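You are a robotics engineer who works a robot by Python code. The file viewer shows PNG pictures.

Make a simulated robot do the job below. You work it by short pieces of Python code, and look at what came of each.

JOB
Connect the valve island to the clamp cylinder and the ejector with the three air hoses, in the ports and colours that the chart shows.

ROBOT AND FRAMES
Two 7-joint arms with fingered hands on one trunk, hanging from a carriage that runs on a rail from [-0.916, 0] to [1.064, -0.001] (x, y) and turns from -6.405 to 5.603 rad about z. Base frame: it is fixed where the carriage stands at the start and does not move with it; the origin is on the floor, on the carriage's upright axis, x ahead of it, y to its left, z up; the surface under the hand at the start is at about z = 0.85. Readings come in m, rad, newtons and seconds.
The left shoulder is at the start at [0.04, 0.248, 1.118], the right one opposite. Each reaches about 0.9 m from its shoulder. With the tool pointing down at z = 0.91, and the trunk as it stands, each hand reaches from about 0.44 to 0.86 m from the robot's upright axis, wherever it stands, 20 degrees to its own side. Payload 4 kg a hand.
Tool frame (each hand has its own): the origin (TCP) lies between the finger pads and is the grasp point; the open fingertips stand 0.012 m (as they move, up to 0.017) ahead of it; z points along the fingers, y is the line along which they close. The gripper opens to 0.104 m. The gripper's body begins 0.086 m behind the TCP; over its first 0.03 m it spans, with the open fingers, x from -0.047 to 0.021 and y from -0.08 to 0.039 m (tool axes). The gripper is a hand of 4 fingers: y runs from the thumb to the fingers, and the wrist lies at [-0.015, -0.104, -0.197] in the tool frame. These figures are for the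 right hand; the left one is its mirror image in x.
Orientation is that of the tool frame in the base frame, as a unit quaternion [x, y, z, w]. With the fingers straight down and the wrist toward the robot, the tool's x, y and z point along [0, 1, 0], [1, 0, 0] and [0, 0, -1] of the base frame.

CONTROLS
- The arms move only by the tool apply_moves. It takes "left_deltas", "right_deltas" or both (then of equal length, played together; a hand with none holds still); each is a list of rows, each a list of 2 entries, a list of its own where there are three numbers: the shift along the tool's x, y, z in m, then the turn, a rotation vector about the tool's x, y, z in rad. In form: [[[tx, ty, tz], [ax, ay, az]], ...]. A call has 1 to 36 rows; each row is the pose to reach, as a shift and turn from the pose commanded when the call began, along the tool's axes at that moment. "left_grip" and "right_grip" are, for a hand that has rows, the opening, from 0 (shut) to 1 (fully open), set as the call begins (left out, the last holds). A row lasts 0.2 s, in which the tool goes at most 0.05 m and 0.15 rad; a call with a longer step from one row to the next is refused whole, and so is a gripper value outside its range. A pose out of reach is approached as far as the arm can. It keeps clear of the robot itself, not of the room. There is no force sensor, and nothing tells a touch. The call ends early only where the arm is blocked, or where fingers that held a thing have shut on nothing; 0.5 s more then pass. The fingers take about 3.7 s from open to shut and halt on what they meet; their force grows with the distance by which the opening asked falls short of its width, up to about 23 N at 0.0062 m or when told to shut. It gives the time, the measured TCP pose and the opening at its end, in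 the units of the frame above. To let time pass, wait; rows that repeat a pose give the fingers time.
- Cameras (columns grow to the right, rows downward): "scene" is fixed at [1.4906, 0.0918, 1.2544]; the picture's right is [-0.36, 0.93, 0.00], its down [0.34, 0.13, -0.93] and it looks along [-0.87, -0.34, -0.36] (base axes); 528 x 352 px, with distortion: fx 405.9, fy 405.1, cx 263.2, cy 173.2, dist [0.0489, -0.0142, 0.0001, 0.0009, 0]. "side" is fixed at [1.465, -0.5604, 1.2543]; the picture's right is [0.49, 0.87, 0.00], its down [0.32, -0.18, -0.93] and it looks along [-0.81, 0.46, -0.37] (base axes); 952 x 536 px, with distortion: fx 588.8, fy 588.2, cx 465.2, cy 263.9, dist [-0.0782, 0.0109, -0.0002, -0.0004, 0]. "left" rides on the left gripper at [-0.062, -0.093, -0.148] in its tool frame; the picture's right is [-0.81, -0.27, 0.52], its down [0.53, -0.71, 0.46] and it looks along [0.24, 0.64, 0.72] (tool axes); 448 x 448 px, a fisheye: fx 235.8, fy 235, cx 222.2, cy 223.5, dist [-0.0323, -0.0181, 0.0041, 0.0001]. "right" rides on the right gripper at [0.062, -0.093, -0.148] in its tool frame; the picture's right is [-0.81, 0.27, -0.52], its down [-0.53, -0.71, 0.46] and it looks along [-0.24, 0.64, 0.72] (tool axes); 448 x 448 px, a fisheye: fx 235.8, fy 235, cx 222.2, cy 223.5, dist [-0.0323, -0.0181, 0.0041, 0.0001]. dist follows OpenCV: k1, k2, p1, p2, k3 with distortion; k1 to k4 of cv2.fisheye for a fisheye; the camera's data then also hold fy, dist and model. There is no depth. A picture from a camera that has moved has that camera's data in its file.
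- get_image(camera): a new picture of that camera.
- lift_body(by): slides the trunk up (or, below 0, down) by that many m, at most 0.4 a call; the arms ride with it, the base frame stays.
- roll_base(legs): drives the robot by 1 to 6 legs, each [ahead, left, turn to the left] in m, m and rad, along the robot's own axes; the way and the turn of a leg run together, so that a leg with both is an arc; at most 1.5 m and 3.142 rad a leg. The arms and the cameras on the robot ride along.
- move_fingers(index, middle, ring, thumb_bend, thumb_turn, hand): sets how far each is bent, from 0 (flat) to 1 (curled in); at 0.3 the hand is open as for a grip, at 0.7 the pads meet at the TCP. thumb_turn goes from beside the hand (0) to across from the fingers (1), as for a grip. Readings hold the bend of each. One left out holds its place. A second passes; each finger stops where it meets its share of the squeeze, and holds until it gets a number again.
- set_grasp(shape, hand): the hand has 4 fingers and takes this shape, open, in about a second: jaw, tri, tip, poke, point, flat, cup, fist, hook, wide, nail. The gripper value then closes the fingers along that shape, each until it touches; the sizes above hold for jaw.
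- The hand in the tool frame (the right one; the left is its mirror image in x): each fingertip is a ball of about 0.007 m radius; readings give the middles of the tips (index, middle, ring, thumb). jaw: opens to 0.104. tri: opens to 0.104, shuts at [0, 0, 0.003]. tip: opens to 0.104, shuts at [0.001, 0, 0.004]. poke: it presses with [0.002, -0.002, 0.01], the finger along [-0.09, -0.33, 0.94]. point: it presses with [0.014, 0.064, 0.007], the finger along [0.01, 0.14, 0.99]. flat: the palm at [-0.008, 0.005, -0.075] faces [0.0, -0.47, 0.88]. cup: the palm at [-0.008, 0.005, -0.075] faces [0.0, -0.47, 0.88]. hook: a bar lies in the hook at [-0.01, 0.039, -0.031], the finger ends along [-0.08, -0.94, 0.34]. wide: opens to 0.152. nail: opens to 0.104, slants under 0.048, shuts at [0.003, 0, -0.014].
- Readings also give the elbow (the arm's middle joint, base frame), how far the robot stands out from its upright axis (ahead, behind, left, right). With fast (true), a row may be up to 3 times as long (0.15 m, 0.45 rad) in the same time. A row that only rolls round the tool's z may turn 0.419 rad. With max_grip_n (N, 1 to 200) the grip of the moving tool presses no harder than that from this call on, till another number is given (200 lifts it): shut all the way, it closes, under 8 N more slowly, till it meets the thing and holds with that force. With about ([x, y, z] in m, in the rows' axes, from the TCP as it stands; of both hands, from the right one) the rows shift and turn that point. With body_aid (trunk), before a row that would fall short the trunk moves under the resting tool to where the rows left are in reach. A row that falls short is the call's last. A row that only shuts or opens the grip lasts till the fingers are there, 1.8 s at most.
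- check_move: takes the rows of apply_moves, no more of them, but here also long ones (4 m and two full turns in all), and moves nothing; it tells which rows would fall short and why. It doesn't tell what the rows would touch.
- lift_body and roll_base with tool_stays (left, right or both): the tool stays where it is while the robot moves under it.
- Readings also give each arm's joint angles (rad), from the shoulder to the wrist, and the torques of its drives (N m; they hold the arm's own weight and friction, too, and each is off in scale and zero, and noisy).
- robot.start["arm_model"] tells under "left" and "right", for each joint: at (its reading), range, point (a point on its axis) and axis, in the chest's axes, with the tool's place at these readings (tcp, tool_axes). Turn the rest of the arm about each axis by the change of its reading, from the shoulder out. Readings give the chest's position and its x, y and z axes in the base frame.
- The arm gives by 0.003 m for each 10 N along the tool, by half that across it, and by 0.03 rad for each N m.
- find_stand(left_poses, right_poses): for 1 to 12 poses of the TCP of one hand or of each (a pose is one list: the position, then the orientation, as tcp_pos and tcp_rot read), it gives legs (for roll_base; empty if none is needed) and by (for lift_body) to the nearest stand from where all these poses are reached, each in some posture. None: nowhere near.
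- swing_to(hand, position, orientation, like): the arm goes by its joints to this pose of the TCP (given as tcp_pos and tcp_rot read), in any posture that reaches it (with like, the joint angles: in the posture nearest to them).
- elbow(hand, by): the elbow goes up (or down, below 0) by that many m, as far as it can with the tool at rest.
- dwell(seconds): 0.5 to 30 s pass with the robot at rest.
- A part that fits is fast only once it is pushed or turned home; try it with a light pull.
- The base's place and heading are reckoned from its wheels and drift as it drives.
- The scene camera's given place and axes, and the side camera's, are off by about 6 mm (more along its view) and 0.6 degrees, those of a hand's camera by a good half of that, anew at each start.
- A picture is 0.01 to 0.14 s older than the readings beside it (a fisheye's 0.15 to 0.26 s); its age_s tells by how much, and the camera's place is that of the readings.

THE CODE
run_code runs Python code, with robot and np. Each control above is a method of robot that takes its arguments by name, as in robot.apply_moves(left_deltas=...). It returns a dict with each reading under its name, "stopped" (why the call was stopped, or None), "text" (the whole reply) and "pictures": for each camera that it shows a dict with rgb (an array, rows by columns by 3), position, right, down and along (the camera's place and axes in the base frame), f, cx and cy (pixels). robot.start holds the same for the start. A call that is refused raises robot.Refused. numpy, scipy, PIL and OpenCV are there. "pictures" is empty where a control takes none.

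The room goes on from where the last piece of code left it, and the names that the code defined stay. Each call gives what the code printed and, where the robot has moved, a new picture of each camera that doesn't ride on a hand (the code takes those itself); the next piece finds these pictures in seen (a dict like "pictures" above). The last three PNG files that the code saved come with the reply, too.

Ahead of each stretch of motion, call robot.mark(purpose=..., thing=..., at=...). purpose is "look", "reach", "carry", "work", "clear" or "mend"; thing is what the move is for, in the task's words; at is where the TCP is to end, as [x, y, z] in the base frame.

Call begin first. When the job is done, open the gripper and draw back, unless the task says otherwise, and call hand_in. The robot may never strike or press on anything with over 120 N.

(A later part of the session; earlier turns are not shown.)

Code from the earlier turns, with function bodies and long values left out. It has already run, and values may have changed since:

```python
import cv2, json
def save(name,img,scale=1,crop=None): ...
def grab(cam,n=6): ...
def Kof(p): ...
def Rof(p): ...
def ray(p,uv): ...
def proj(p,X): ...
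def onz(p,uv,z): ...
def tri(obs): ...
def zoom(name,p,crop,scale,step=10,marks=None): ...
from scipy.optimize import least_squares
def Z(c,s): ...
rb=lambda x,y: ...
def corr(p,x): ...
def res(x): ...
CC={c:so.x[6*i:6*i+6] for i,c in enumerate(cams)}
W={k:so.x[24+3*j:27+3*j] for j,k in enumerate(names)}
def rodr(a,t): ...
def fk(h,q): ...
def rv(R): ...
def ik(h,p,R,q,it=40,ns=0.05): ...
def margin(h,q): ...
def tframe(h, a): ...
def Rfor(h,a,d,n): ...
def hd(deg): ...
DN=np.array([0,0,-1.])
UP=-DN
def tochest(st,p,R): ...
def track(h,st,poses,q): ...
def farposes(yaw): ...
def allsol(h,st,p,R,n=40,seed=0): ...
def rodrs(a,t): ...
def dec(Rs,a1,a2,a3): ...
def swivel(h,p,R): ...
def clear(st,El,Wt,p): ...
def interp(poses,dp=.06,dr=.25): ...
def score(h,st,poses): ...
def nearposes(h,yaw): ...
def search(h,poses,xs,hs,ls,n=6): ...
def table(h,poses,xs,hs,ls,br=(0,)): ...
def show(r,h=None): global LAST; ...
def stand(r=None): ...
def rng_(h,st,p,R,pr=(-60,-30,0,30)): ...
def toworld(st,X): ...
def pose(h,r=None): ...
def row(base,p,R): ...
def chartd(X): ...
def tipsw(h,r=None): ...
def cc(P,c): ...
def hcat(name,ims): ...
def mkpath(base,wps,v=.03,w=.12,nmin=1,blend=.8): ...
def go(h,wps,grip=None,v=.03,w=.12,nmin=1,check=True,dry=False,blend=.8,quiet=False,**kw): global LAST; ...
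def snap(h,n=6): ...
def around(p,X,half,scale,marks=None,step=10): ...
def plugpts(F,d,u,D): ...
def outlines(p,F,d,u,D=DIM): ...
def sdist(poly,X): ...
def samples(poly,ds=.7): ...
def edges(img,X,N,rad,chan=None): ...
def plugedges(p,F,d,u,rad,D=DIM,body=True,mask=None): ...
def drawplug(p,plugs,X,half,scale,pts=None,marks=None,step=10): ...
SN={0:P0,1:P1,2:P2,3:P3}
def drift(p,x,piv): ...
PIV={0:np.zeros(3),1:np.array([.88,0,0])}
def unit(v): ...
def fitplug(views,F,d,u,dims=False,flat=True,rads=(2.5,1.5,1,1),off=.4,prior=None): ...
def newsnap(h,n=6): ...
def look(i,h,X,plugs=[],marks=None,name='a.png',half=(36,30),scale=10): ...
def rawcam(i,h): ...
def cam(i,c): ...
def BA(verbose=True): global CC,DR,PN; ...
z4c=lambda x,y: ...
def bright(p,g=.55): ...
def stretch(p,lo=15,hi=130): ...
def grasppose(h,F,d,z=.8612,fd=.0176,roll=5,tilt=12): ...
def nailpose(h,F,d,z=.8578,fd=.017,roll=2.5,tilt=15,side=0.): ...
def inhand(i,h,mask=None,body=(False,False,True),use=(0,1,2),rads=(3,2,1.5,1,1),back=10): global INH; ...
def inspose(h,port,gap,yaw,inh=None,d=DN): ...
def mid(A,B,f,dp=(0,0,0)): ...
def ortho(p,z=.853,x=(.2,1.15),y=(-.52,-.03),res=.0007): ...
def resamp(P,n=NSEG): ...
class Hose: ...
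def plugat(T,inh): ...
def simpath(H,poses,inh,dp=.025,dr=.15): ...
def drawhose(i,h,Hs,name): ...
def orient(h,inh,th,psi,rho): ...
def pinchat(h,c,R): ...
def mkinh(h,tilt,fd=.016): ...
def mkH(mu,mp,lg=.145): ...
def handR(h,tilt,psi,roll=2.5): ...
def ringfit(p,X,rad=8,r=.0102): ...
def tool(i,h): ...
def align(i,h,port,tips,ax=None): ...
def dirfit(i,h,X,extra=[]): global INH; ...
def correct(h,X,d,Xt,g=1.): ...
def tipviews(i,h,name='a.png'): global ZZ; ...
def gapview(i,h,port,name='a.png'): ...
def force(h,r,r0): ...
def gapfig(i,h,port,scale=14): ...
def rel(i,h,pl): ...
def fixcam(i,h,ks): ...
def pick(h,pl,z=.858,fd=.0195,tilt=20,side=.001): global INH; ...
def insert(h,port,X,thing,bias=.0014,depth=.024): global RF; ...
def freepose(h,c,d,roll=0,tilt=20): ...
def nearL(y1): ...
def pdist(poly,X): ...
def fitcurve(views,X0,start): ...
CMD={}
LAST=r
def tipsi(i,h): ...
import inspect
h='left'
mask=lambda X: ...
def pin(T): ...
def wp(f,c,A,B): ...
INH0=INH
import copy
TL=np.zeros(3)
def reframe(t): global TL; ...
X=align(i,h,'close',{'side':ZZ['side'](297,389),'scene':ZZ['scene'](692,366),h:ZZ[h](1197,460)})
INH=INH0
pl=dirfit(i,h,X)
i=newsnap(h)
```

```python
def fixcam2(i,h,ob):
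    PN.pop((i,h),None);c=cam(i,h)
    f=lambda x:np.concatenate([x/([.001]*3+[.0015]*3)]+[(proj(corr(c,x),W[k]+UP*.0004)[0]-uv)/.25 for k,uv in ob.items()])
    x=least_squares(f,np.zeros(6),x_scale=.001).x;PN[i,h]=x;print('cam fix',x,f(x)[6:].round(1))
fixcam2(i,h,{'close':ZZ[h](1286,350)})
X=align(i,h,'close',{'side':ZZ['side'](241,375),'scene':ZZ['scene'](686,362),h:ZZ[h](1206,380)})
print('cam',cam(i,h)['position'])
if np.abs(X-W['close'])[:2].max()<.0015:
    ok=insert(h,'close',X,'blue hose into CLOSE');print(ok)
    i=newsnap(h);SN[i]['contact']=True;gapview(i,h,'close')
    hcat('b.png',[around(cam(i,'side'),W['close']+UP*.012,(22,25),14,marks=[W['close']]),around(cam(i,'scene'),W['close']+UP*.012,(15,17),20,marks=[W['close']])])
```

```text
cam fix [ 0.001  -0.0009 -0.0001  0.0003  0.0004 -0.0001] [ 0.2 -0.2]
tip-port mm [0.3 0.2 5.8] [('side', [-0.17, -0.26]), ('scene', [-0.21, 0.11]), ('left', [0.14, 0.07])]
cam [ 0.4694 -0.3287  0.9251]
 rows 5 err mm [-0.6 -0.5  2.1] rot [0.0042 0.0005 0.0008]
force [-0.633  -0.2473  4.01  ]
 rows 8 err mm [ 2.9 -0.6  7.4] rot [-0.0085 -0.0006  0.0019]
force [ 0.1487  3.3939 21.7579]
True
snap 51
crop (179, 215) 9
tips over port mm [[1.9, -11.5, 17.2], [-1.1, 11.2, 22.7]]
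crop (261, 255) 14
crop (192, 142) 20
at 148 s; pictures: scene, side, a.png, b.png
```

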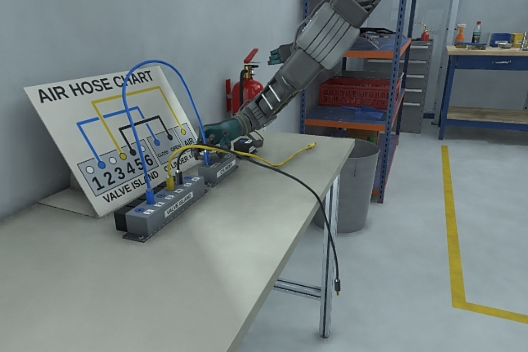

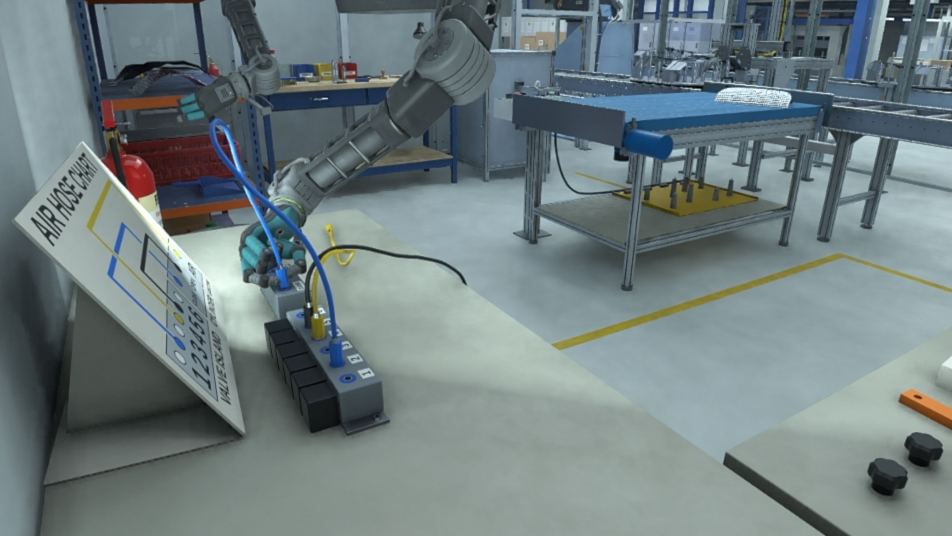

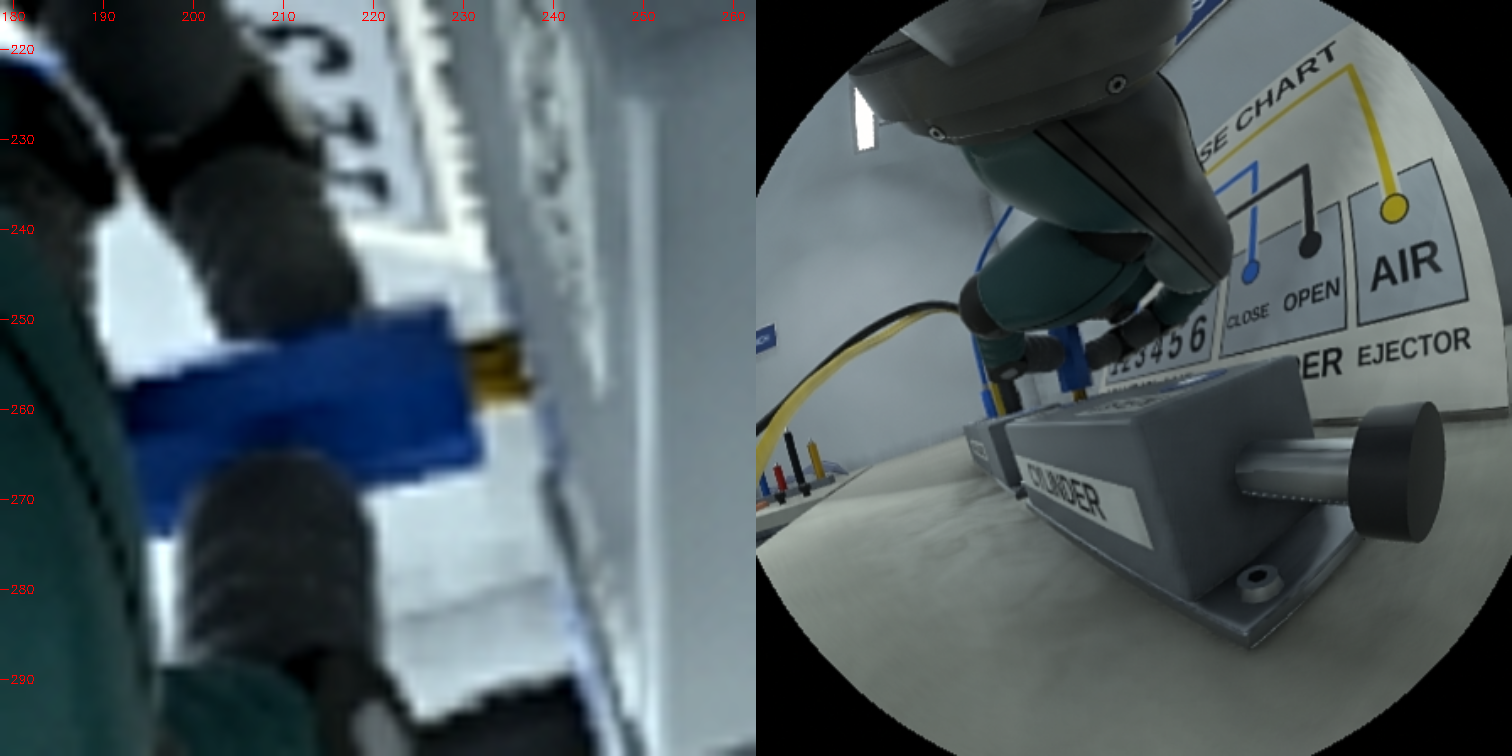

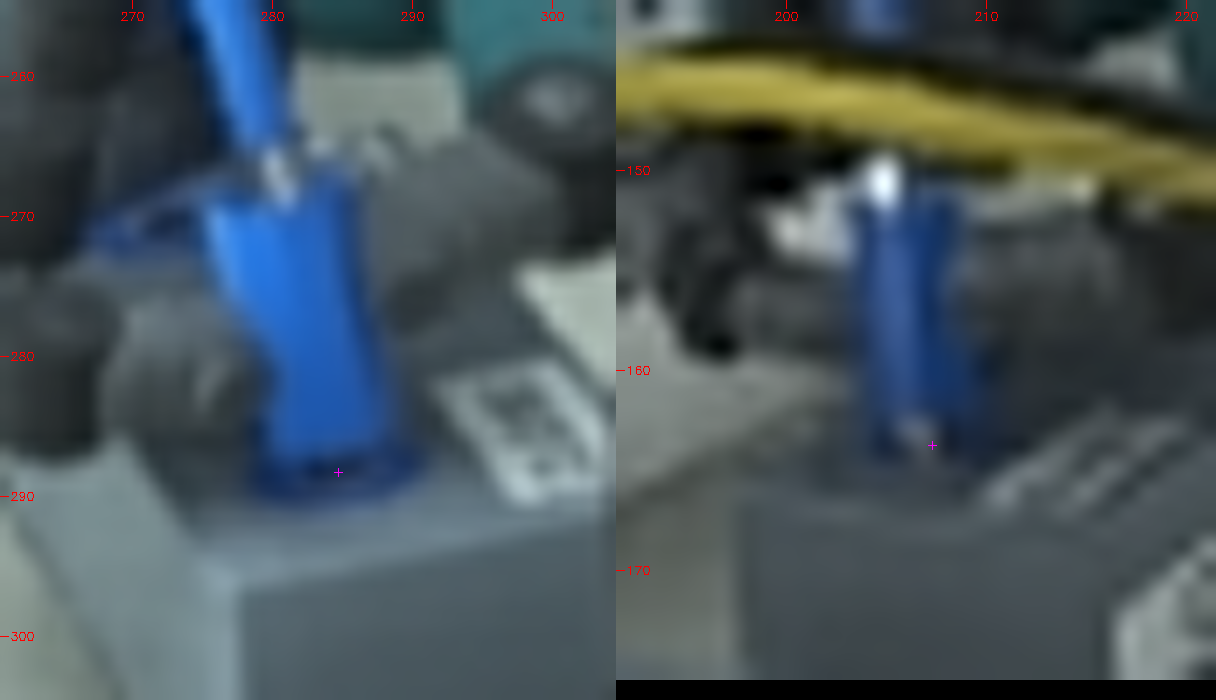

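```python
show(LAST,h)
p,R=tool(i,h);ch=cam(i,h)
d0=unit([0,.1,-1]);F0=W['close']-d0*.0045
mk_h=lambda X:~((X[:,0]>198)&(X[:,0]<221))&(X[:,0]>194)&(X[:,0]<235)
mk_s=lambda X:((X[:,1]<275)&(X[:,0]<279)&(X[:,1]>269))|((X[:,1]>278)&(X[:,1]<286)&(X[:,0]>285))
def pr(F,d,u):
    q=F+d*((W['close'][2]-.004-F[2])/d[2]);return (q-W['close'])[:2]/.0003
F,d,u,o,D,E=fitplug([(ch,True,mk_h),(cam(i,'side'),True,mk_s)],F0,d0,R@INH[2],flat=False,rads=(3,2,1,1),prior=pr,off=.7)
print((F-W['close'])*1e3,d,o);look(i,h,F,[(F,d,u),(W['close'],DN,u)],tipsi(i,h),half=(30,25),scale=12)
```

```text
stopped None t 147.5 base [0.2232, -0.0012, -1.201] chest [0.2232, -0.0013, 1.4485]
left [0.6475, -0.3914, 0.9114] [0.825, 0.085, 0.558, -0.032] open 0.0077 bend [0.75, 1.0, 1.0, 0.5, 1.0]
 q [0.7, 0.391, -1.663, 1.243, -0.37, -1.611, 0.909] el [0.6298, -0.1012, 1.2072]
 tips [[-0.0048, 0.0108, -0.014], [0.0094, -0.0018, -0.0593], [0.0258, -0.0037, -0.0656], [0.0016, -0.0118, -0.0155]]
 tau [5.14, 0.19, 1.34, 2.82, 2.07, 2.89, 0.54]
[ 1.8528 -0.7142  6.3399] [-0.1634  0.0963 -0.9819] [[ 0.4071  1.4896]
 [-0.3869  0.0265]]
crop (254, 259) 12; crop (176, 136) 12; crop (199, 230) 12;
at 148 s; pictures: a.png
```

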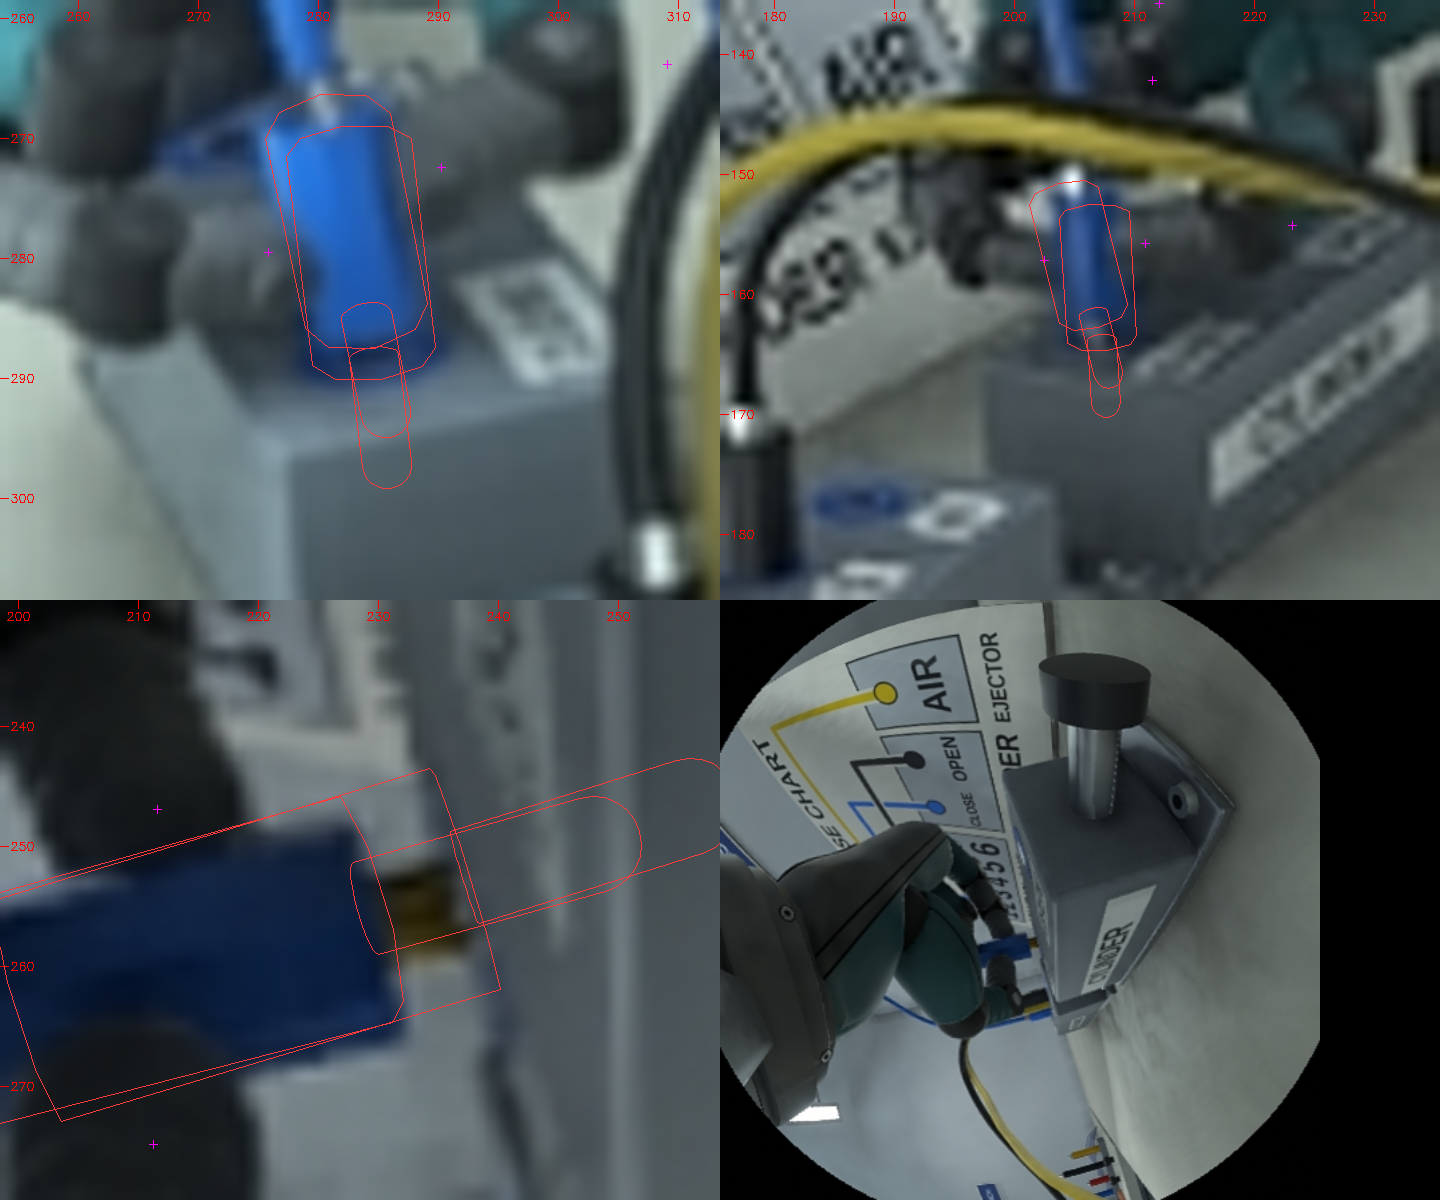

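```python
p,R=CMD[h]
go(h,[(p+np.array([-.0003,.0035,0]),R)],v=.002,quiet=True);print('force',force(h,LAST,RF))
def seat(h,port):
    i=newsnap(h);SN[i]['contact']=True;gapview(i,h,port)
    pl=[(W[port],DN,np.array([1.,0,0]))]
    hcat('b.png',[drawplug(cam(i,'side'),pl,W[port]+UP*.012,(22,25),12),drawplug(cam(i,'scene'),pl,W[port]+UP*.012,(15,17),17)]);return i
i=seat(h,'close')
```

```text
rows 2 err mm [ 2.1 -4.2  6. ] rot [-0.0124 -0.0009  0.0041]
force [ 2.6971 -4.1109 12.9046]
snap 52
crop (178, 216) 9
tips over port mm [[1.7, -11.3, 14.3], [-3.9, 11.8, 21.2]]
crop (261, 255) 12; crop (192, 142) 17;
at 149 s; pictures: scene, side, a.png, b.png
```

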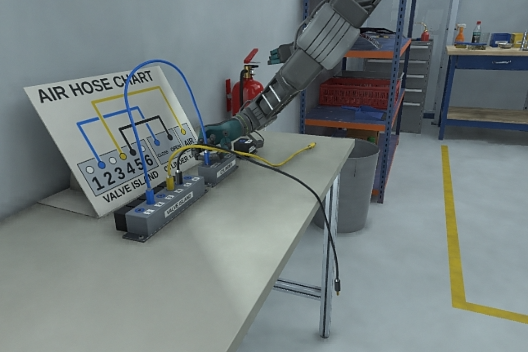

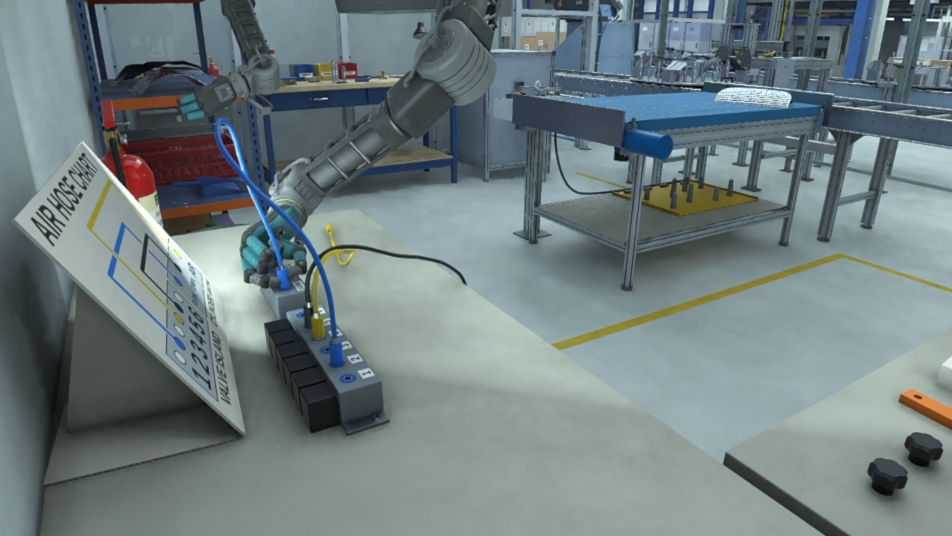

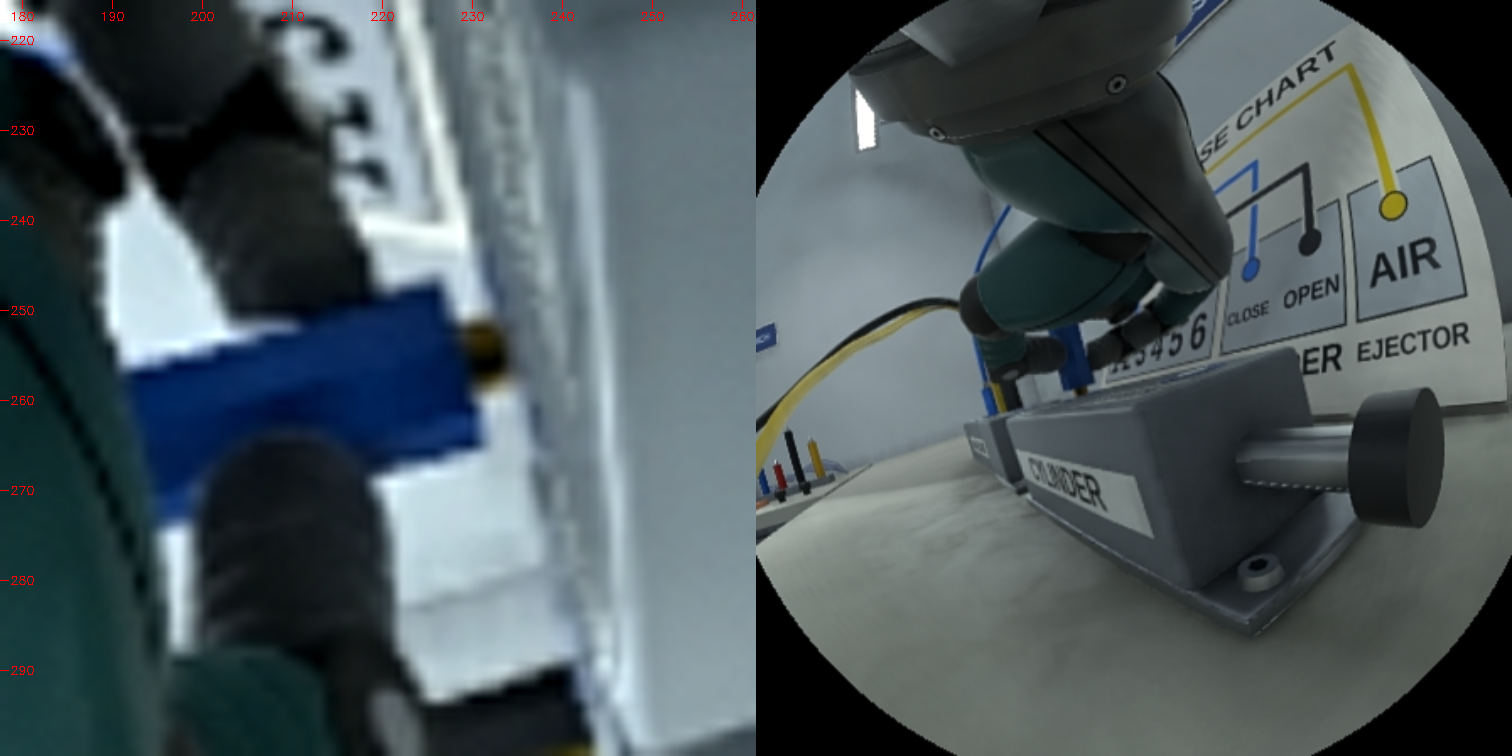

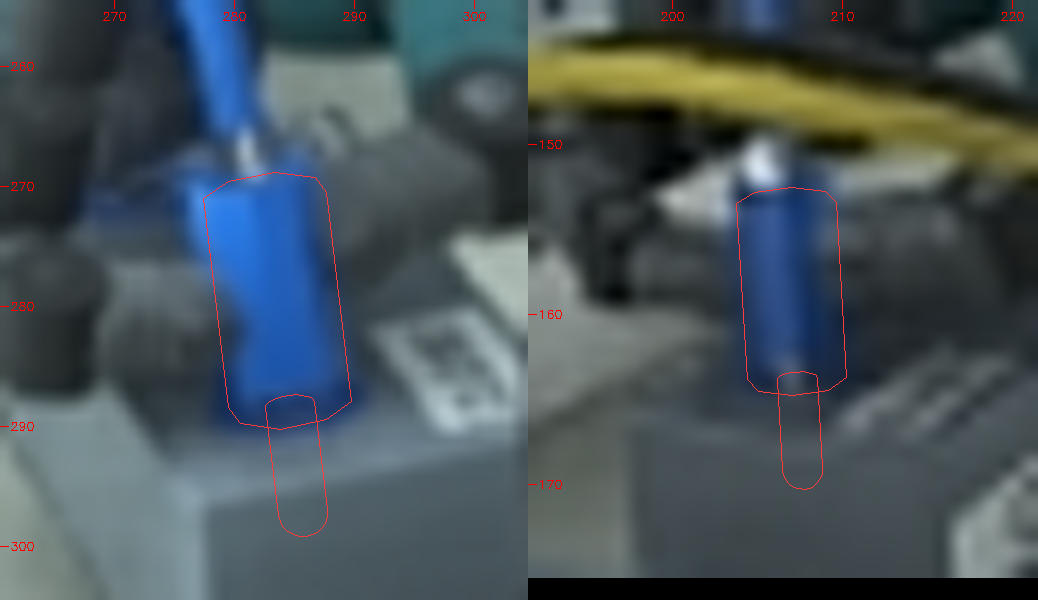

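```python
p,R=CMD[h]
go(h,[(p+np.array([.0005,.0005,-.003]),R)],v=.002,quiet=False);print('force',force(h,LAST,RF))
i=seat(h,'close')
```

```text
stopped None t 149.2 base [0.2232, -0.0012, -1.201] chest [0.2227, -0.0016, 1.4488]
left [0.6469, -0.3906, 0.9064] [0.825, 0.087, 0.558, -0.032] open 0.0074 bend [0.75, 1.0, 1.0, 0.5, 1.0]
 q [0.691, 0.387, -1.665, 1.232, -0.375, -1.607, 0.918] el [0.6277, -0.0949, 1.2041]
 tips [[-0.0058, 0.0107, -0.0127], [0.0094, -0.0018, -0.0593], [0.0258, -0.0037, -0.0656], [0.001, -0.0127, -0.017]]
 tau [5.62, 0.48, 1.58, 1.81, 1.84, 0.84, 0.27]
 rows 2 err mm [ 2.1 -3.8  5.4] rot [-0.0108 -0.0007  0.0052]
force [ 1.1741 -3.8501 13.0807]
snap 53
crop (173, 216) 9
tips over port mm [[2.3, -10.1, 10.9], [-3.3, 13.0, 17.8]]
crop (261, 255) 12; crop (192, 142) 17;
at 150 s; pictures: scene, side, a.png, b.png
```

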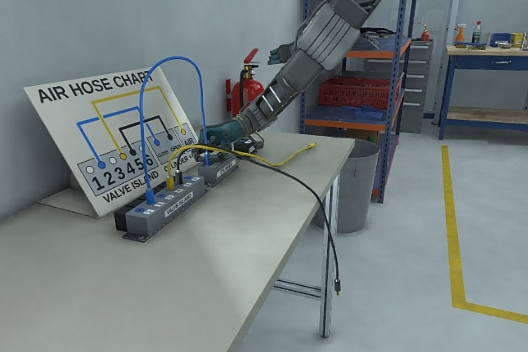

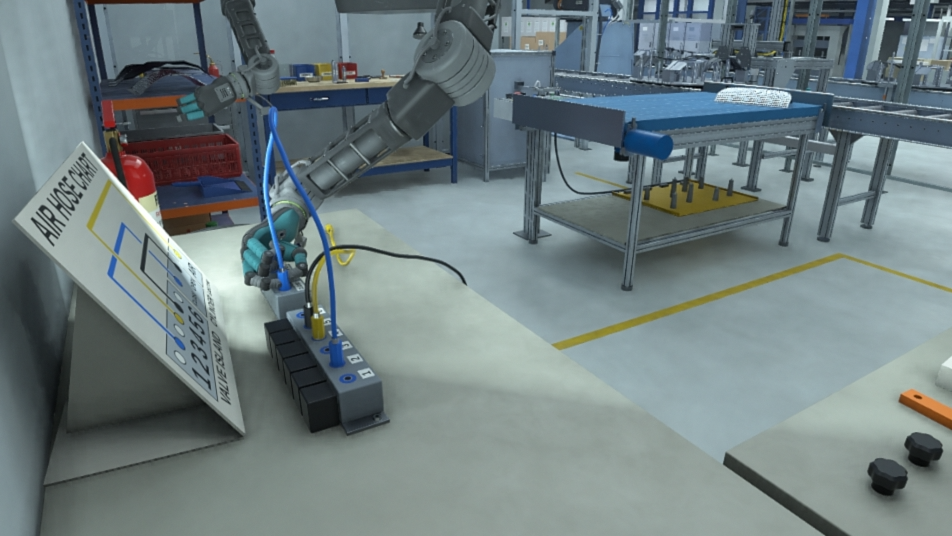

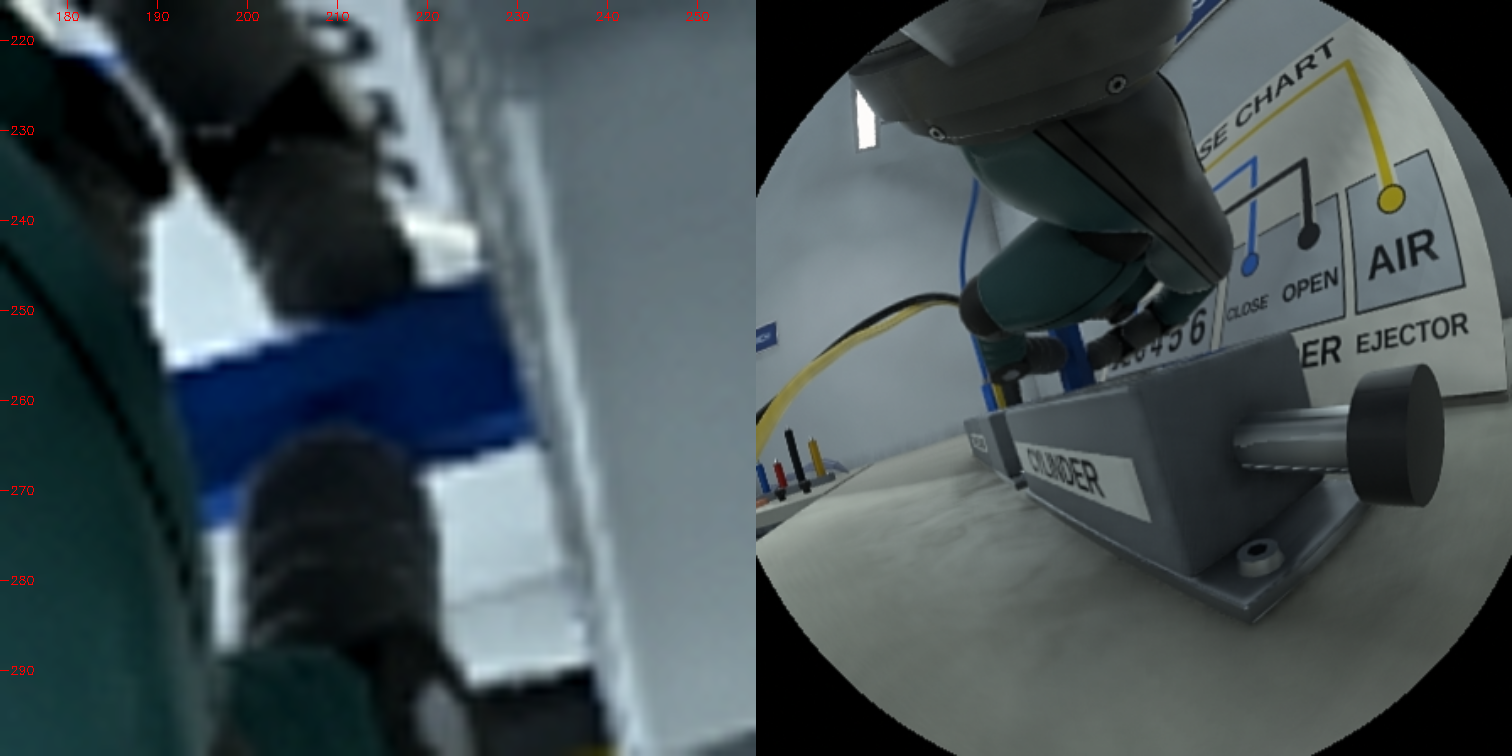

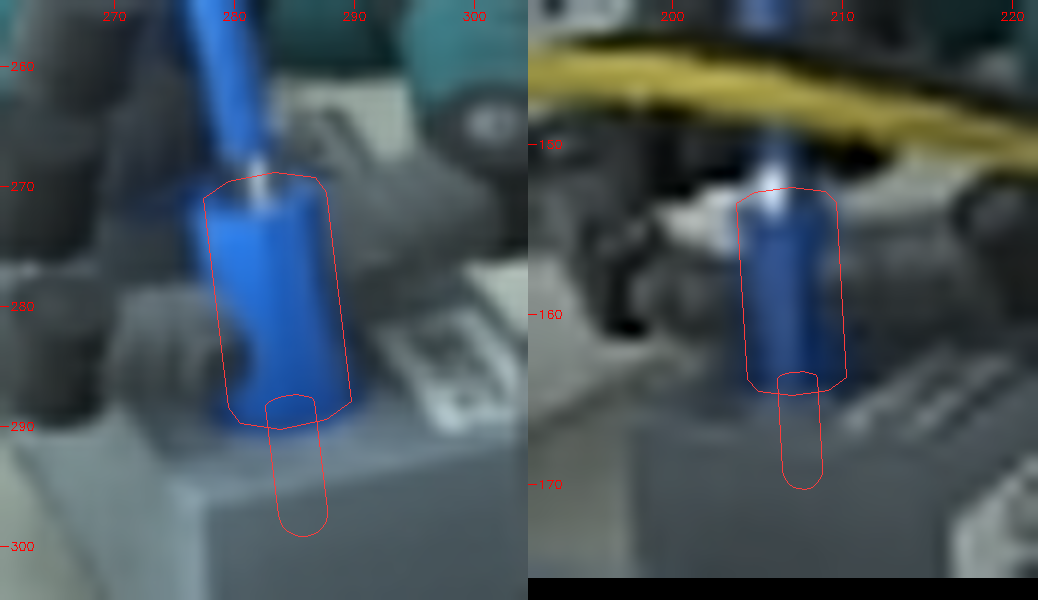

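```python
p,R=CMD[h]
go(h,[(p+np.array([.0005,-.003,.0105]),R)],v=.004,quiet=False);print('force',force(h,LAST,RF))
i=seat(h,'close')
```

```text
stopped None t 151.3 base [0.2232, -0.0012, -1.201] chest [0.2223, 0.0002, 1.4477]
left [0.6464, -0.3904, 0.9104] [0.826, 0.081, 0.557, -0.035] open 0.0065 bend [0.74, 1.0, 1.0, 0.5, 1.0]
 q [0.712, 0.396, -1.689, 1.251, -0.347, -1.616, 0.916] el [0.6309, -0.0998, 1.2088]
 tips [[-0.0039, 0.0098, -0.0132], [0.0094, -0.0018, -0.0593], [0.0258, -0.0037, -0.0656], [0.0003, -0.0114, -0.0157]]
 tau [15.66, 1.52, 5.26, 4.06, -0.9, -1.66, -0.09]
 rows 5 err mm [ 1.1 -0.6 -1.1] rot [ 0.0007  0.003  -0.0015]
force [ 0.8059 -4.0332 -5.5258]
snap 54
crop (177, 214) 9
tips over port mm [[1.5, -8.8, 16.0], [-2.9, 12.1, 20.2]]
crop (261, 255) 12; crop (192, 142) 17;
at 152 s; pictures: scene, side, a.png, b.png
```

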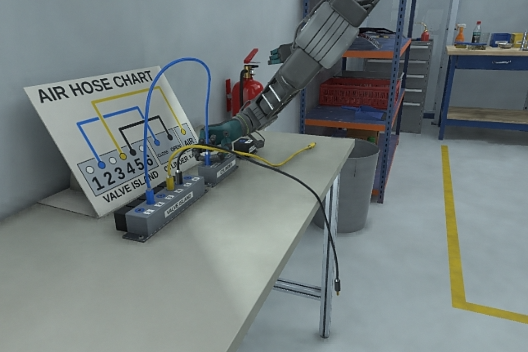

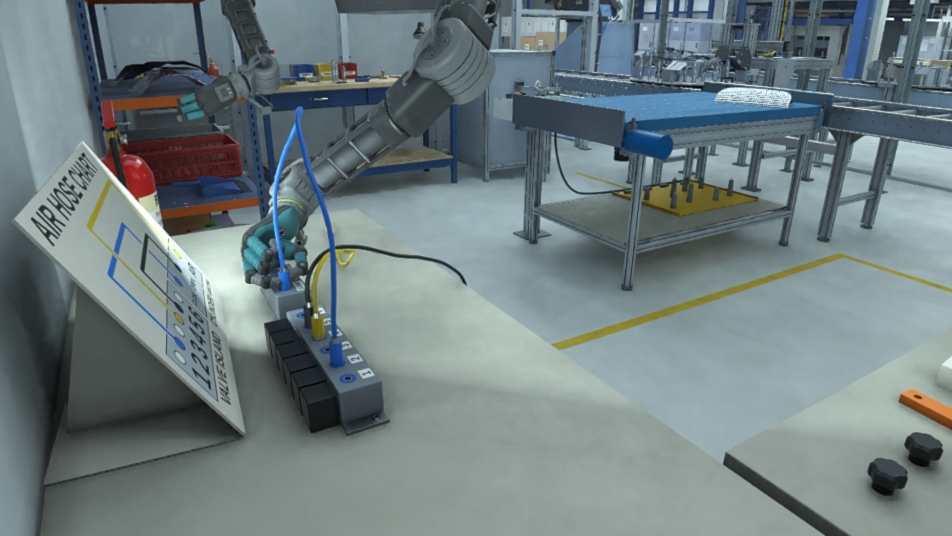

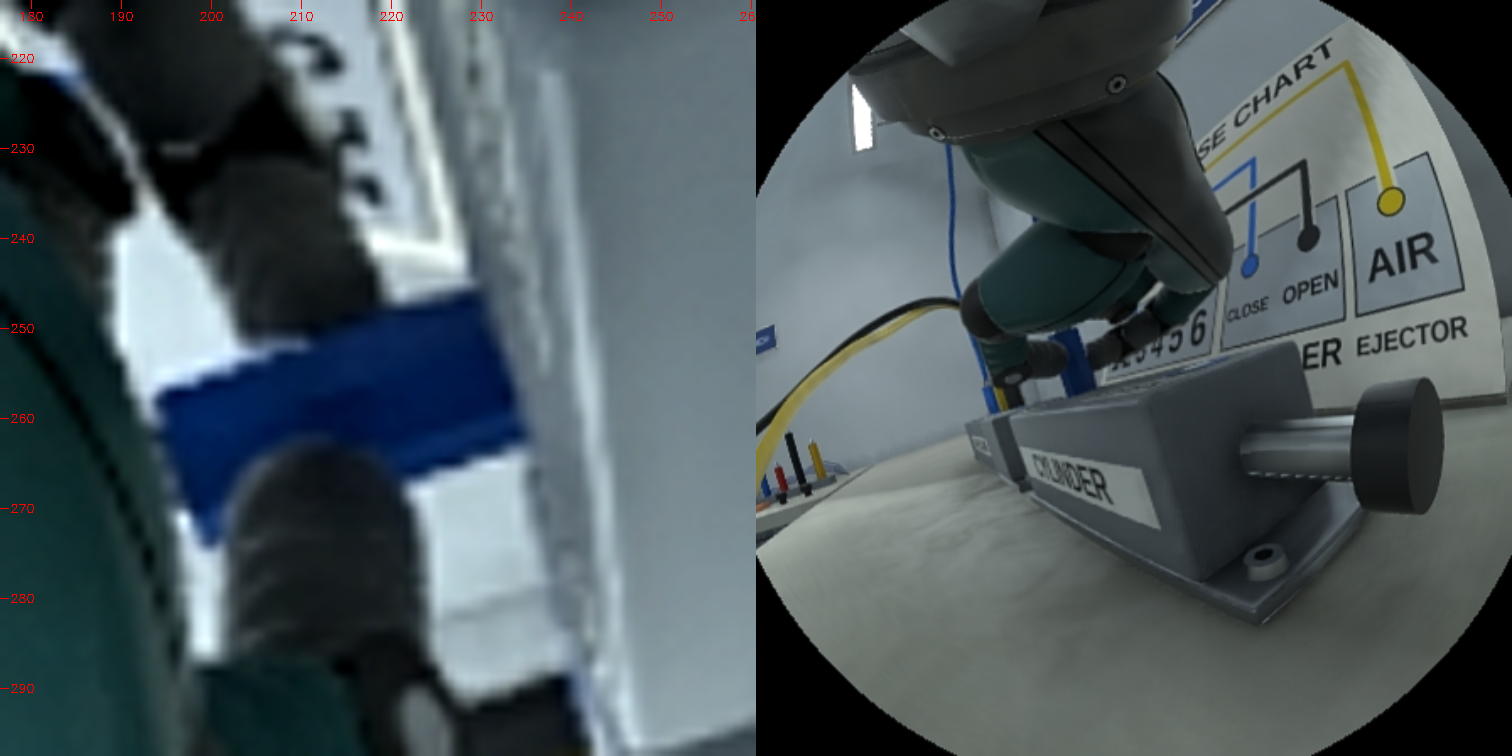

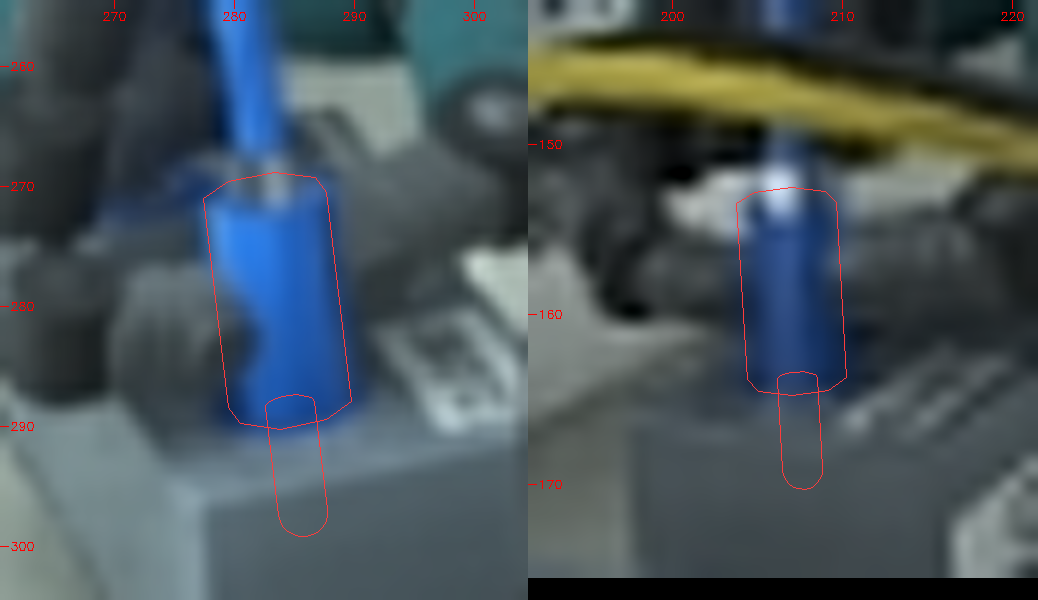

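```python
hcat('a.png',[zoom(None,cam(i,'scene'),(260,150,380,345),5,20),zoom(None,cam(i,'side'),(380,220,520,330),6,20)])
hcat('b.png',[zoom(None,cam(i,'scene'),(320,265,355,305),18,5),cv2.resize(robot.get_image(camera='right')['pictures']['right']['rgb'],None,fx=1.6,fy=1.6)])
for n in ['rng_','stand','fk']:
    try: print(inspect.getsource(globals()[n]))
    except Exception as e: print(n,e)
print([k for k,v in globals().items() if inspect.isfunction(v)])
print([(j['range']) for j in robot.start['arm_model']['left']['joints']] if 'joints' in robot.start['arm_model']['left'] else robot.start['arm_model']['left'])
show(LAST)
```

```text
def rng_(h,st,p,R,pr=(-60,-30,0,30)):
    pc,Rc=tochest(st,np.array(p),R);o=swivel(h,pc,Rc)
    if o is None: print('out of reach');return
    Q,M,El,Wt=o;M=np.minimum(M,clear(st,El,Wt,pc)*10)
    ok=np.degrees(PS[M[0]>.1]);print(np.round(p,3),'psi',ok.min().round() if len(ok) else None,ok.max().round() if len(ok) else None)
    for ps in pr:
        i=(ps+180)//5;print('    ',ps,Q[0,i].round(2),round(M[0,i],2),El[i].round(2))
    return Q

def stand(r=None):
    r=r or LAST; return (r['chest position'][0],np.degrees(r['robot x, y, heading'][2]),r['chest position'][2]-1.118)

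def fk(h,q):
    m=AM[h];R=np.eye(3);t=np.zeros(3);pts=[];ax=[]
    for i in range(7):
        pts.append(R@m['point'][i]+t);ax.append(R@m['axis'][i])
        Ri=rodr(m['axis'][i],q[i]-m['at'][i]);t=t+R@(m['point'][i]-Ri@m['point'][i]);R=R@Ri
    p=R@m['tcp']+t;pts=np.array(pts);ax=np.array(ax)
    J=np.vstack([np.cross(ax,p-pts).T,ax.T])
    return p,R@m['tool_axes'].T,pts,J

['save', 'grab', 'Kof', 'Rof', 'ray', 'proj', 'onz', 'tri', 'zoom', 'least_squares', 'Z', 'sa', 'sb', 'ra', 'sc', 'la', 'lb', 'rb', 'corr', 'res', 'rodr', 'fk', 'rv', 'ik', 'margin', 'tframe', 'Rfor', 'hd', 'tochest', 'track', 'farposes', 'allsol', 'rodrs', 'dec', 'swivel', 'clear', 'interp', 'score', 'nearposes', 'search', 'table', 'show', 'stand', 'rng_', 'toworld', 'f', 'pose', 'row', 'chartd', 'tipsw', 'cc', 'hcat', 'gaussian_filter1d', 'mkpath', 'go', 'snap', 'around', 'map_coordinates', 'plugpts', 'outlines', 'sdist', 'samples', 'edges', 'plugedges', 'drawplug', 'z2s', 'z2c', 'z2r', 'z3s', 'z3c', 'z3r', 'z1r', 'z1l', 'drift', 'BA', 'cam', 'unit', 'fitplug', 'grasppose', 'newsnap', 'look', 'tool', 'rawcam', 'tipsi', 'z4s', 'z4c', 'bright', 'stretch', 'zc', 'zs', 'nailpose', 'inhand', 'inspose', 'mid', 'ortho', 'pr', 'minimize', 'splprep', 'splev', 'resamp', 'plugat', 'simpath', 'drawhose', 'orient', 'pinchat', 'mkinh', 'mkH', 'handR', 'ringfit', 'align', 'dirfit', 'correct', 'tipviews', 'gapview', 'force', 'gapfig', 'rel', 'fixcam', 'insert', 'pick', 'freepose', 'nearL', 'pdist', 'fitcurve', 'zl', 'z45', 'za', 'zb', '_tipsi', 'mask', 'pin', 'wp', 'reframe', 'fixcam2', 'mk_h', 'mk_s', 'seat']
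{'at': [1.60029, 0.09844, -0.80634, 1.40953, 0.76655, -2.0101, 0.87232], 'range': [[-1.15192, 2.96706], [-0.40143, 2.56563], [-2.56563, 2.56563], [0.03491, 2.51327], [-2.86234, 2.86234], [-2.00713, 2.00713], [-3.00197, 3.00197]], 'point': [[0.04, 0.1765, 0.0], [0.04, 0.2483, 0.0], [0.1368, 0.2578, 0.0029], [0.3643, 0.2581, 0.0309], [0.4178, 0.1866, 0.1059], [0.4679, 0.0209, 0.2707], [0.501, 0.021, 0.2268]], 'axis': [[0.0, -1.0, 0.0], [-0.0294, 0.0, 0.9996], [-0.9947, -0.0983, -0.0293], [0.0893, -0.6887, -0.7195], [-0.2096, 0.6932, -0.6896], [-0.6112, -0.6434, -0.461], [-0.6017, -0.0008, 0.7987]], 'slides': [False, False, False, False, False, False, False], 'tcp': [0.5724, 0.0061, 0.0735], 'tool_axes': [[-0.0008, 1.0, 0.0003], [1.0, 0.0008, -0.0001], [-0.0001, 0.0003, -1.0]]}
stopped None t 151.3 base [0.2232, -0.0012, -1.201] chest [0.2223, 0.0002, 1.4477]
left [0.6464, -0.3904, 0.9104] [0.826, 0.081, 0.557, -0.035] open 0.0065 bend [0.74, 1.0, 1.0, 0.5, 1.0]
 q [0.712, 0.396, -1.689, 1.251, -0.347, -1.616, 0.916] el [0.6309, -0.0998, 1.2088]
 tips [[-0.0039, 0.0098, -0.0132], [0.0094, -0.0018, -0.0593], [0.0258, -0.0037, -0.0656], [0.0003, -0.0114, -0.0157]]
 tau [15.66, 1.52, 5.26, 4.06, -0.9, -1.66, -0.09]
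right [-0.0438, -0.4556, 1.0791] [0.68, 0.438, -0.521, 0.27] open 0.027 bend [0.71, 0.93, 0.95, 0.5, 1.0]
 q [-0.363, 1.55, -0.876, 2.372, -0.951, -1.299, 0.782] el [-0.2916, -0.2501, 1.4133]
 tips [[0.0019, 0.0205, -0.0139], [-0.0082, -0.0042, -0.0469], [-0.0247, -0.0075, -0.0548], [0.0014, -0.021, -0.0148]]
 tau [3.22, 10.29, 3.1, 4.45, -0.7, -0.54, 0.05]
at 152 s; pictures: a.png, b.png
```

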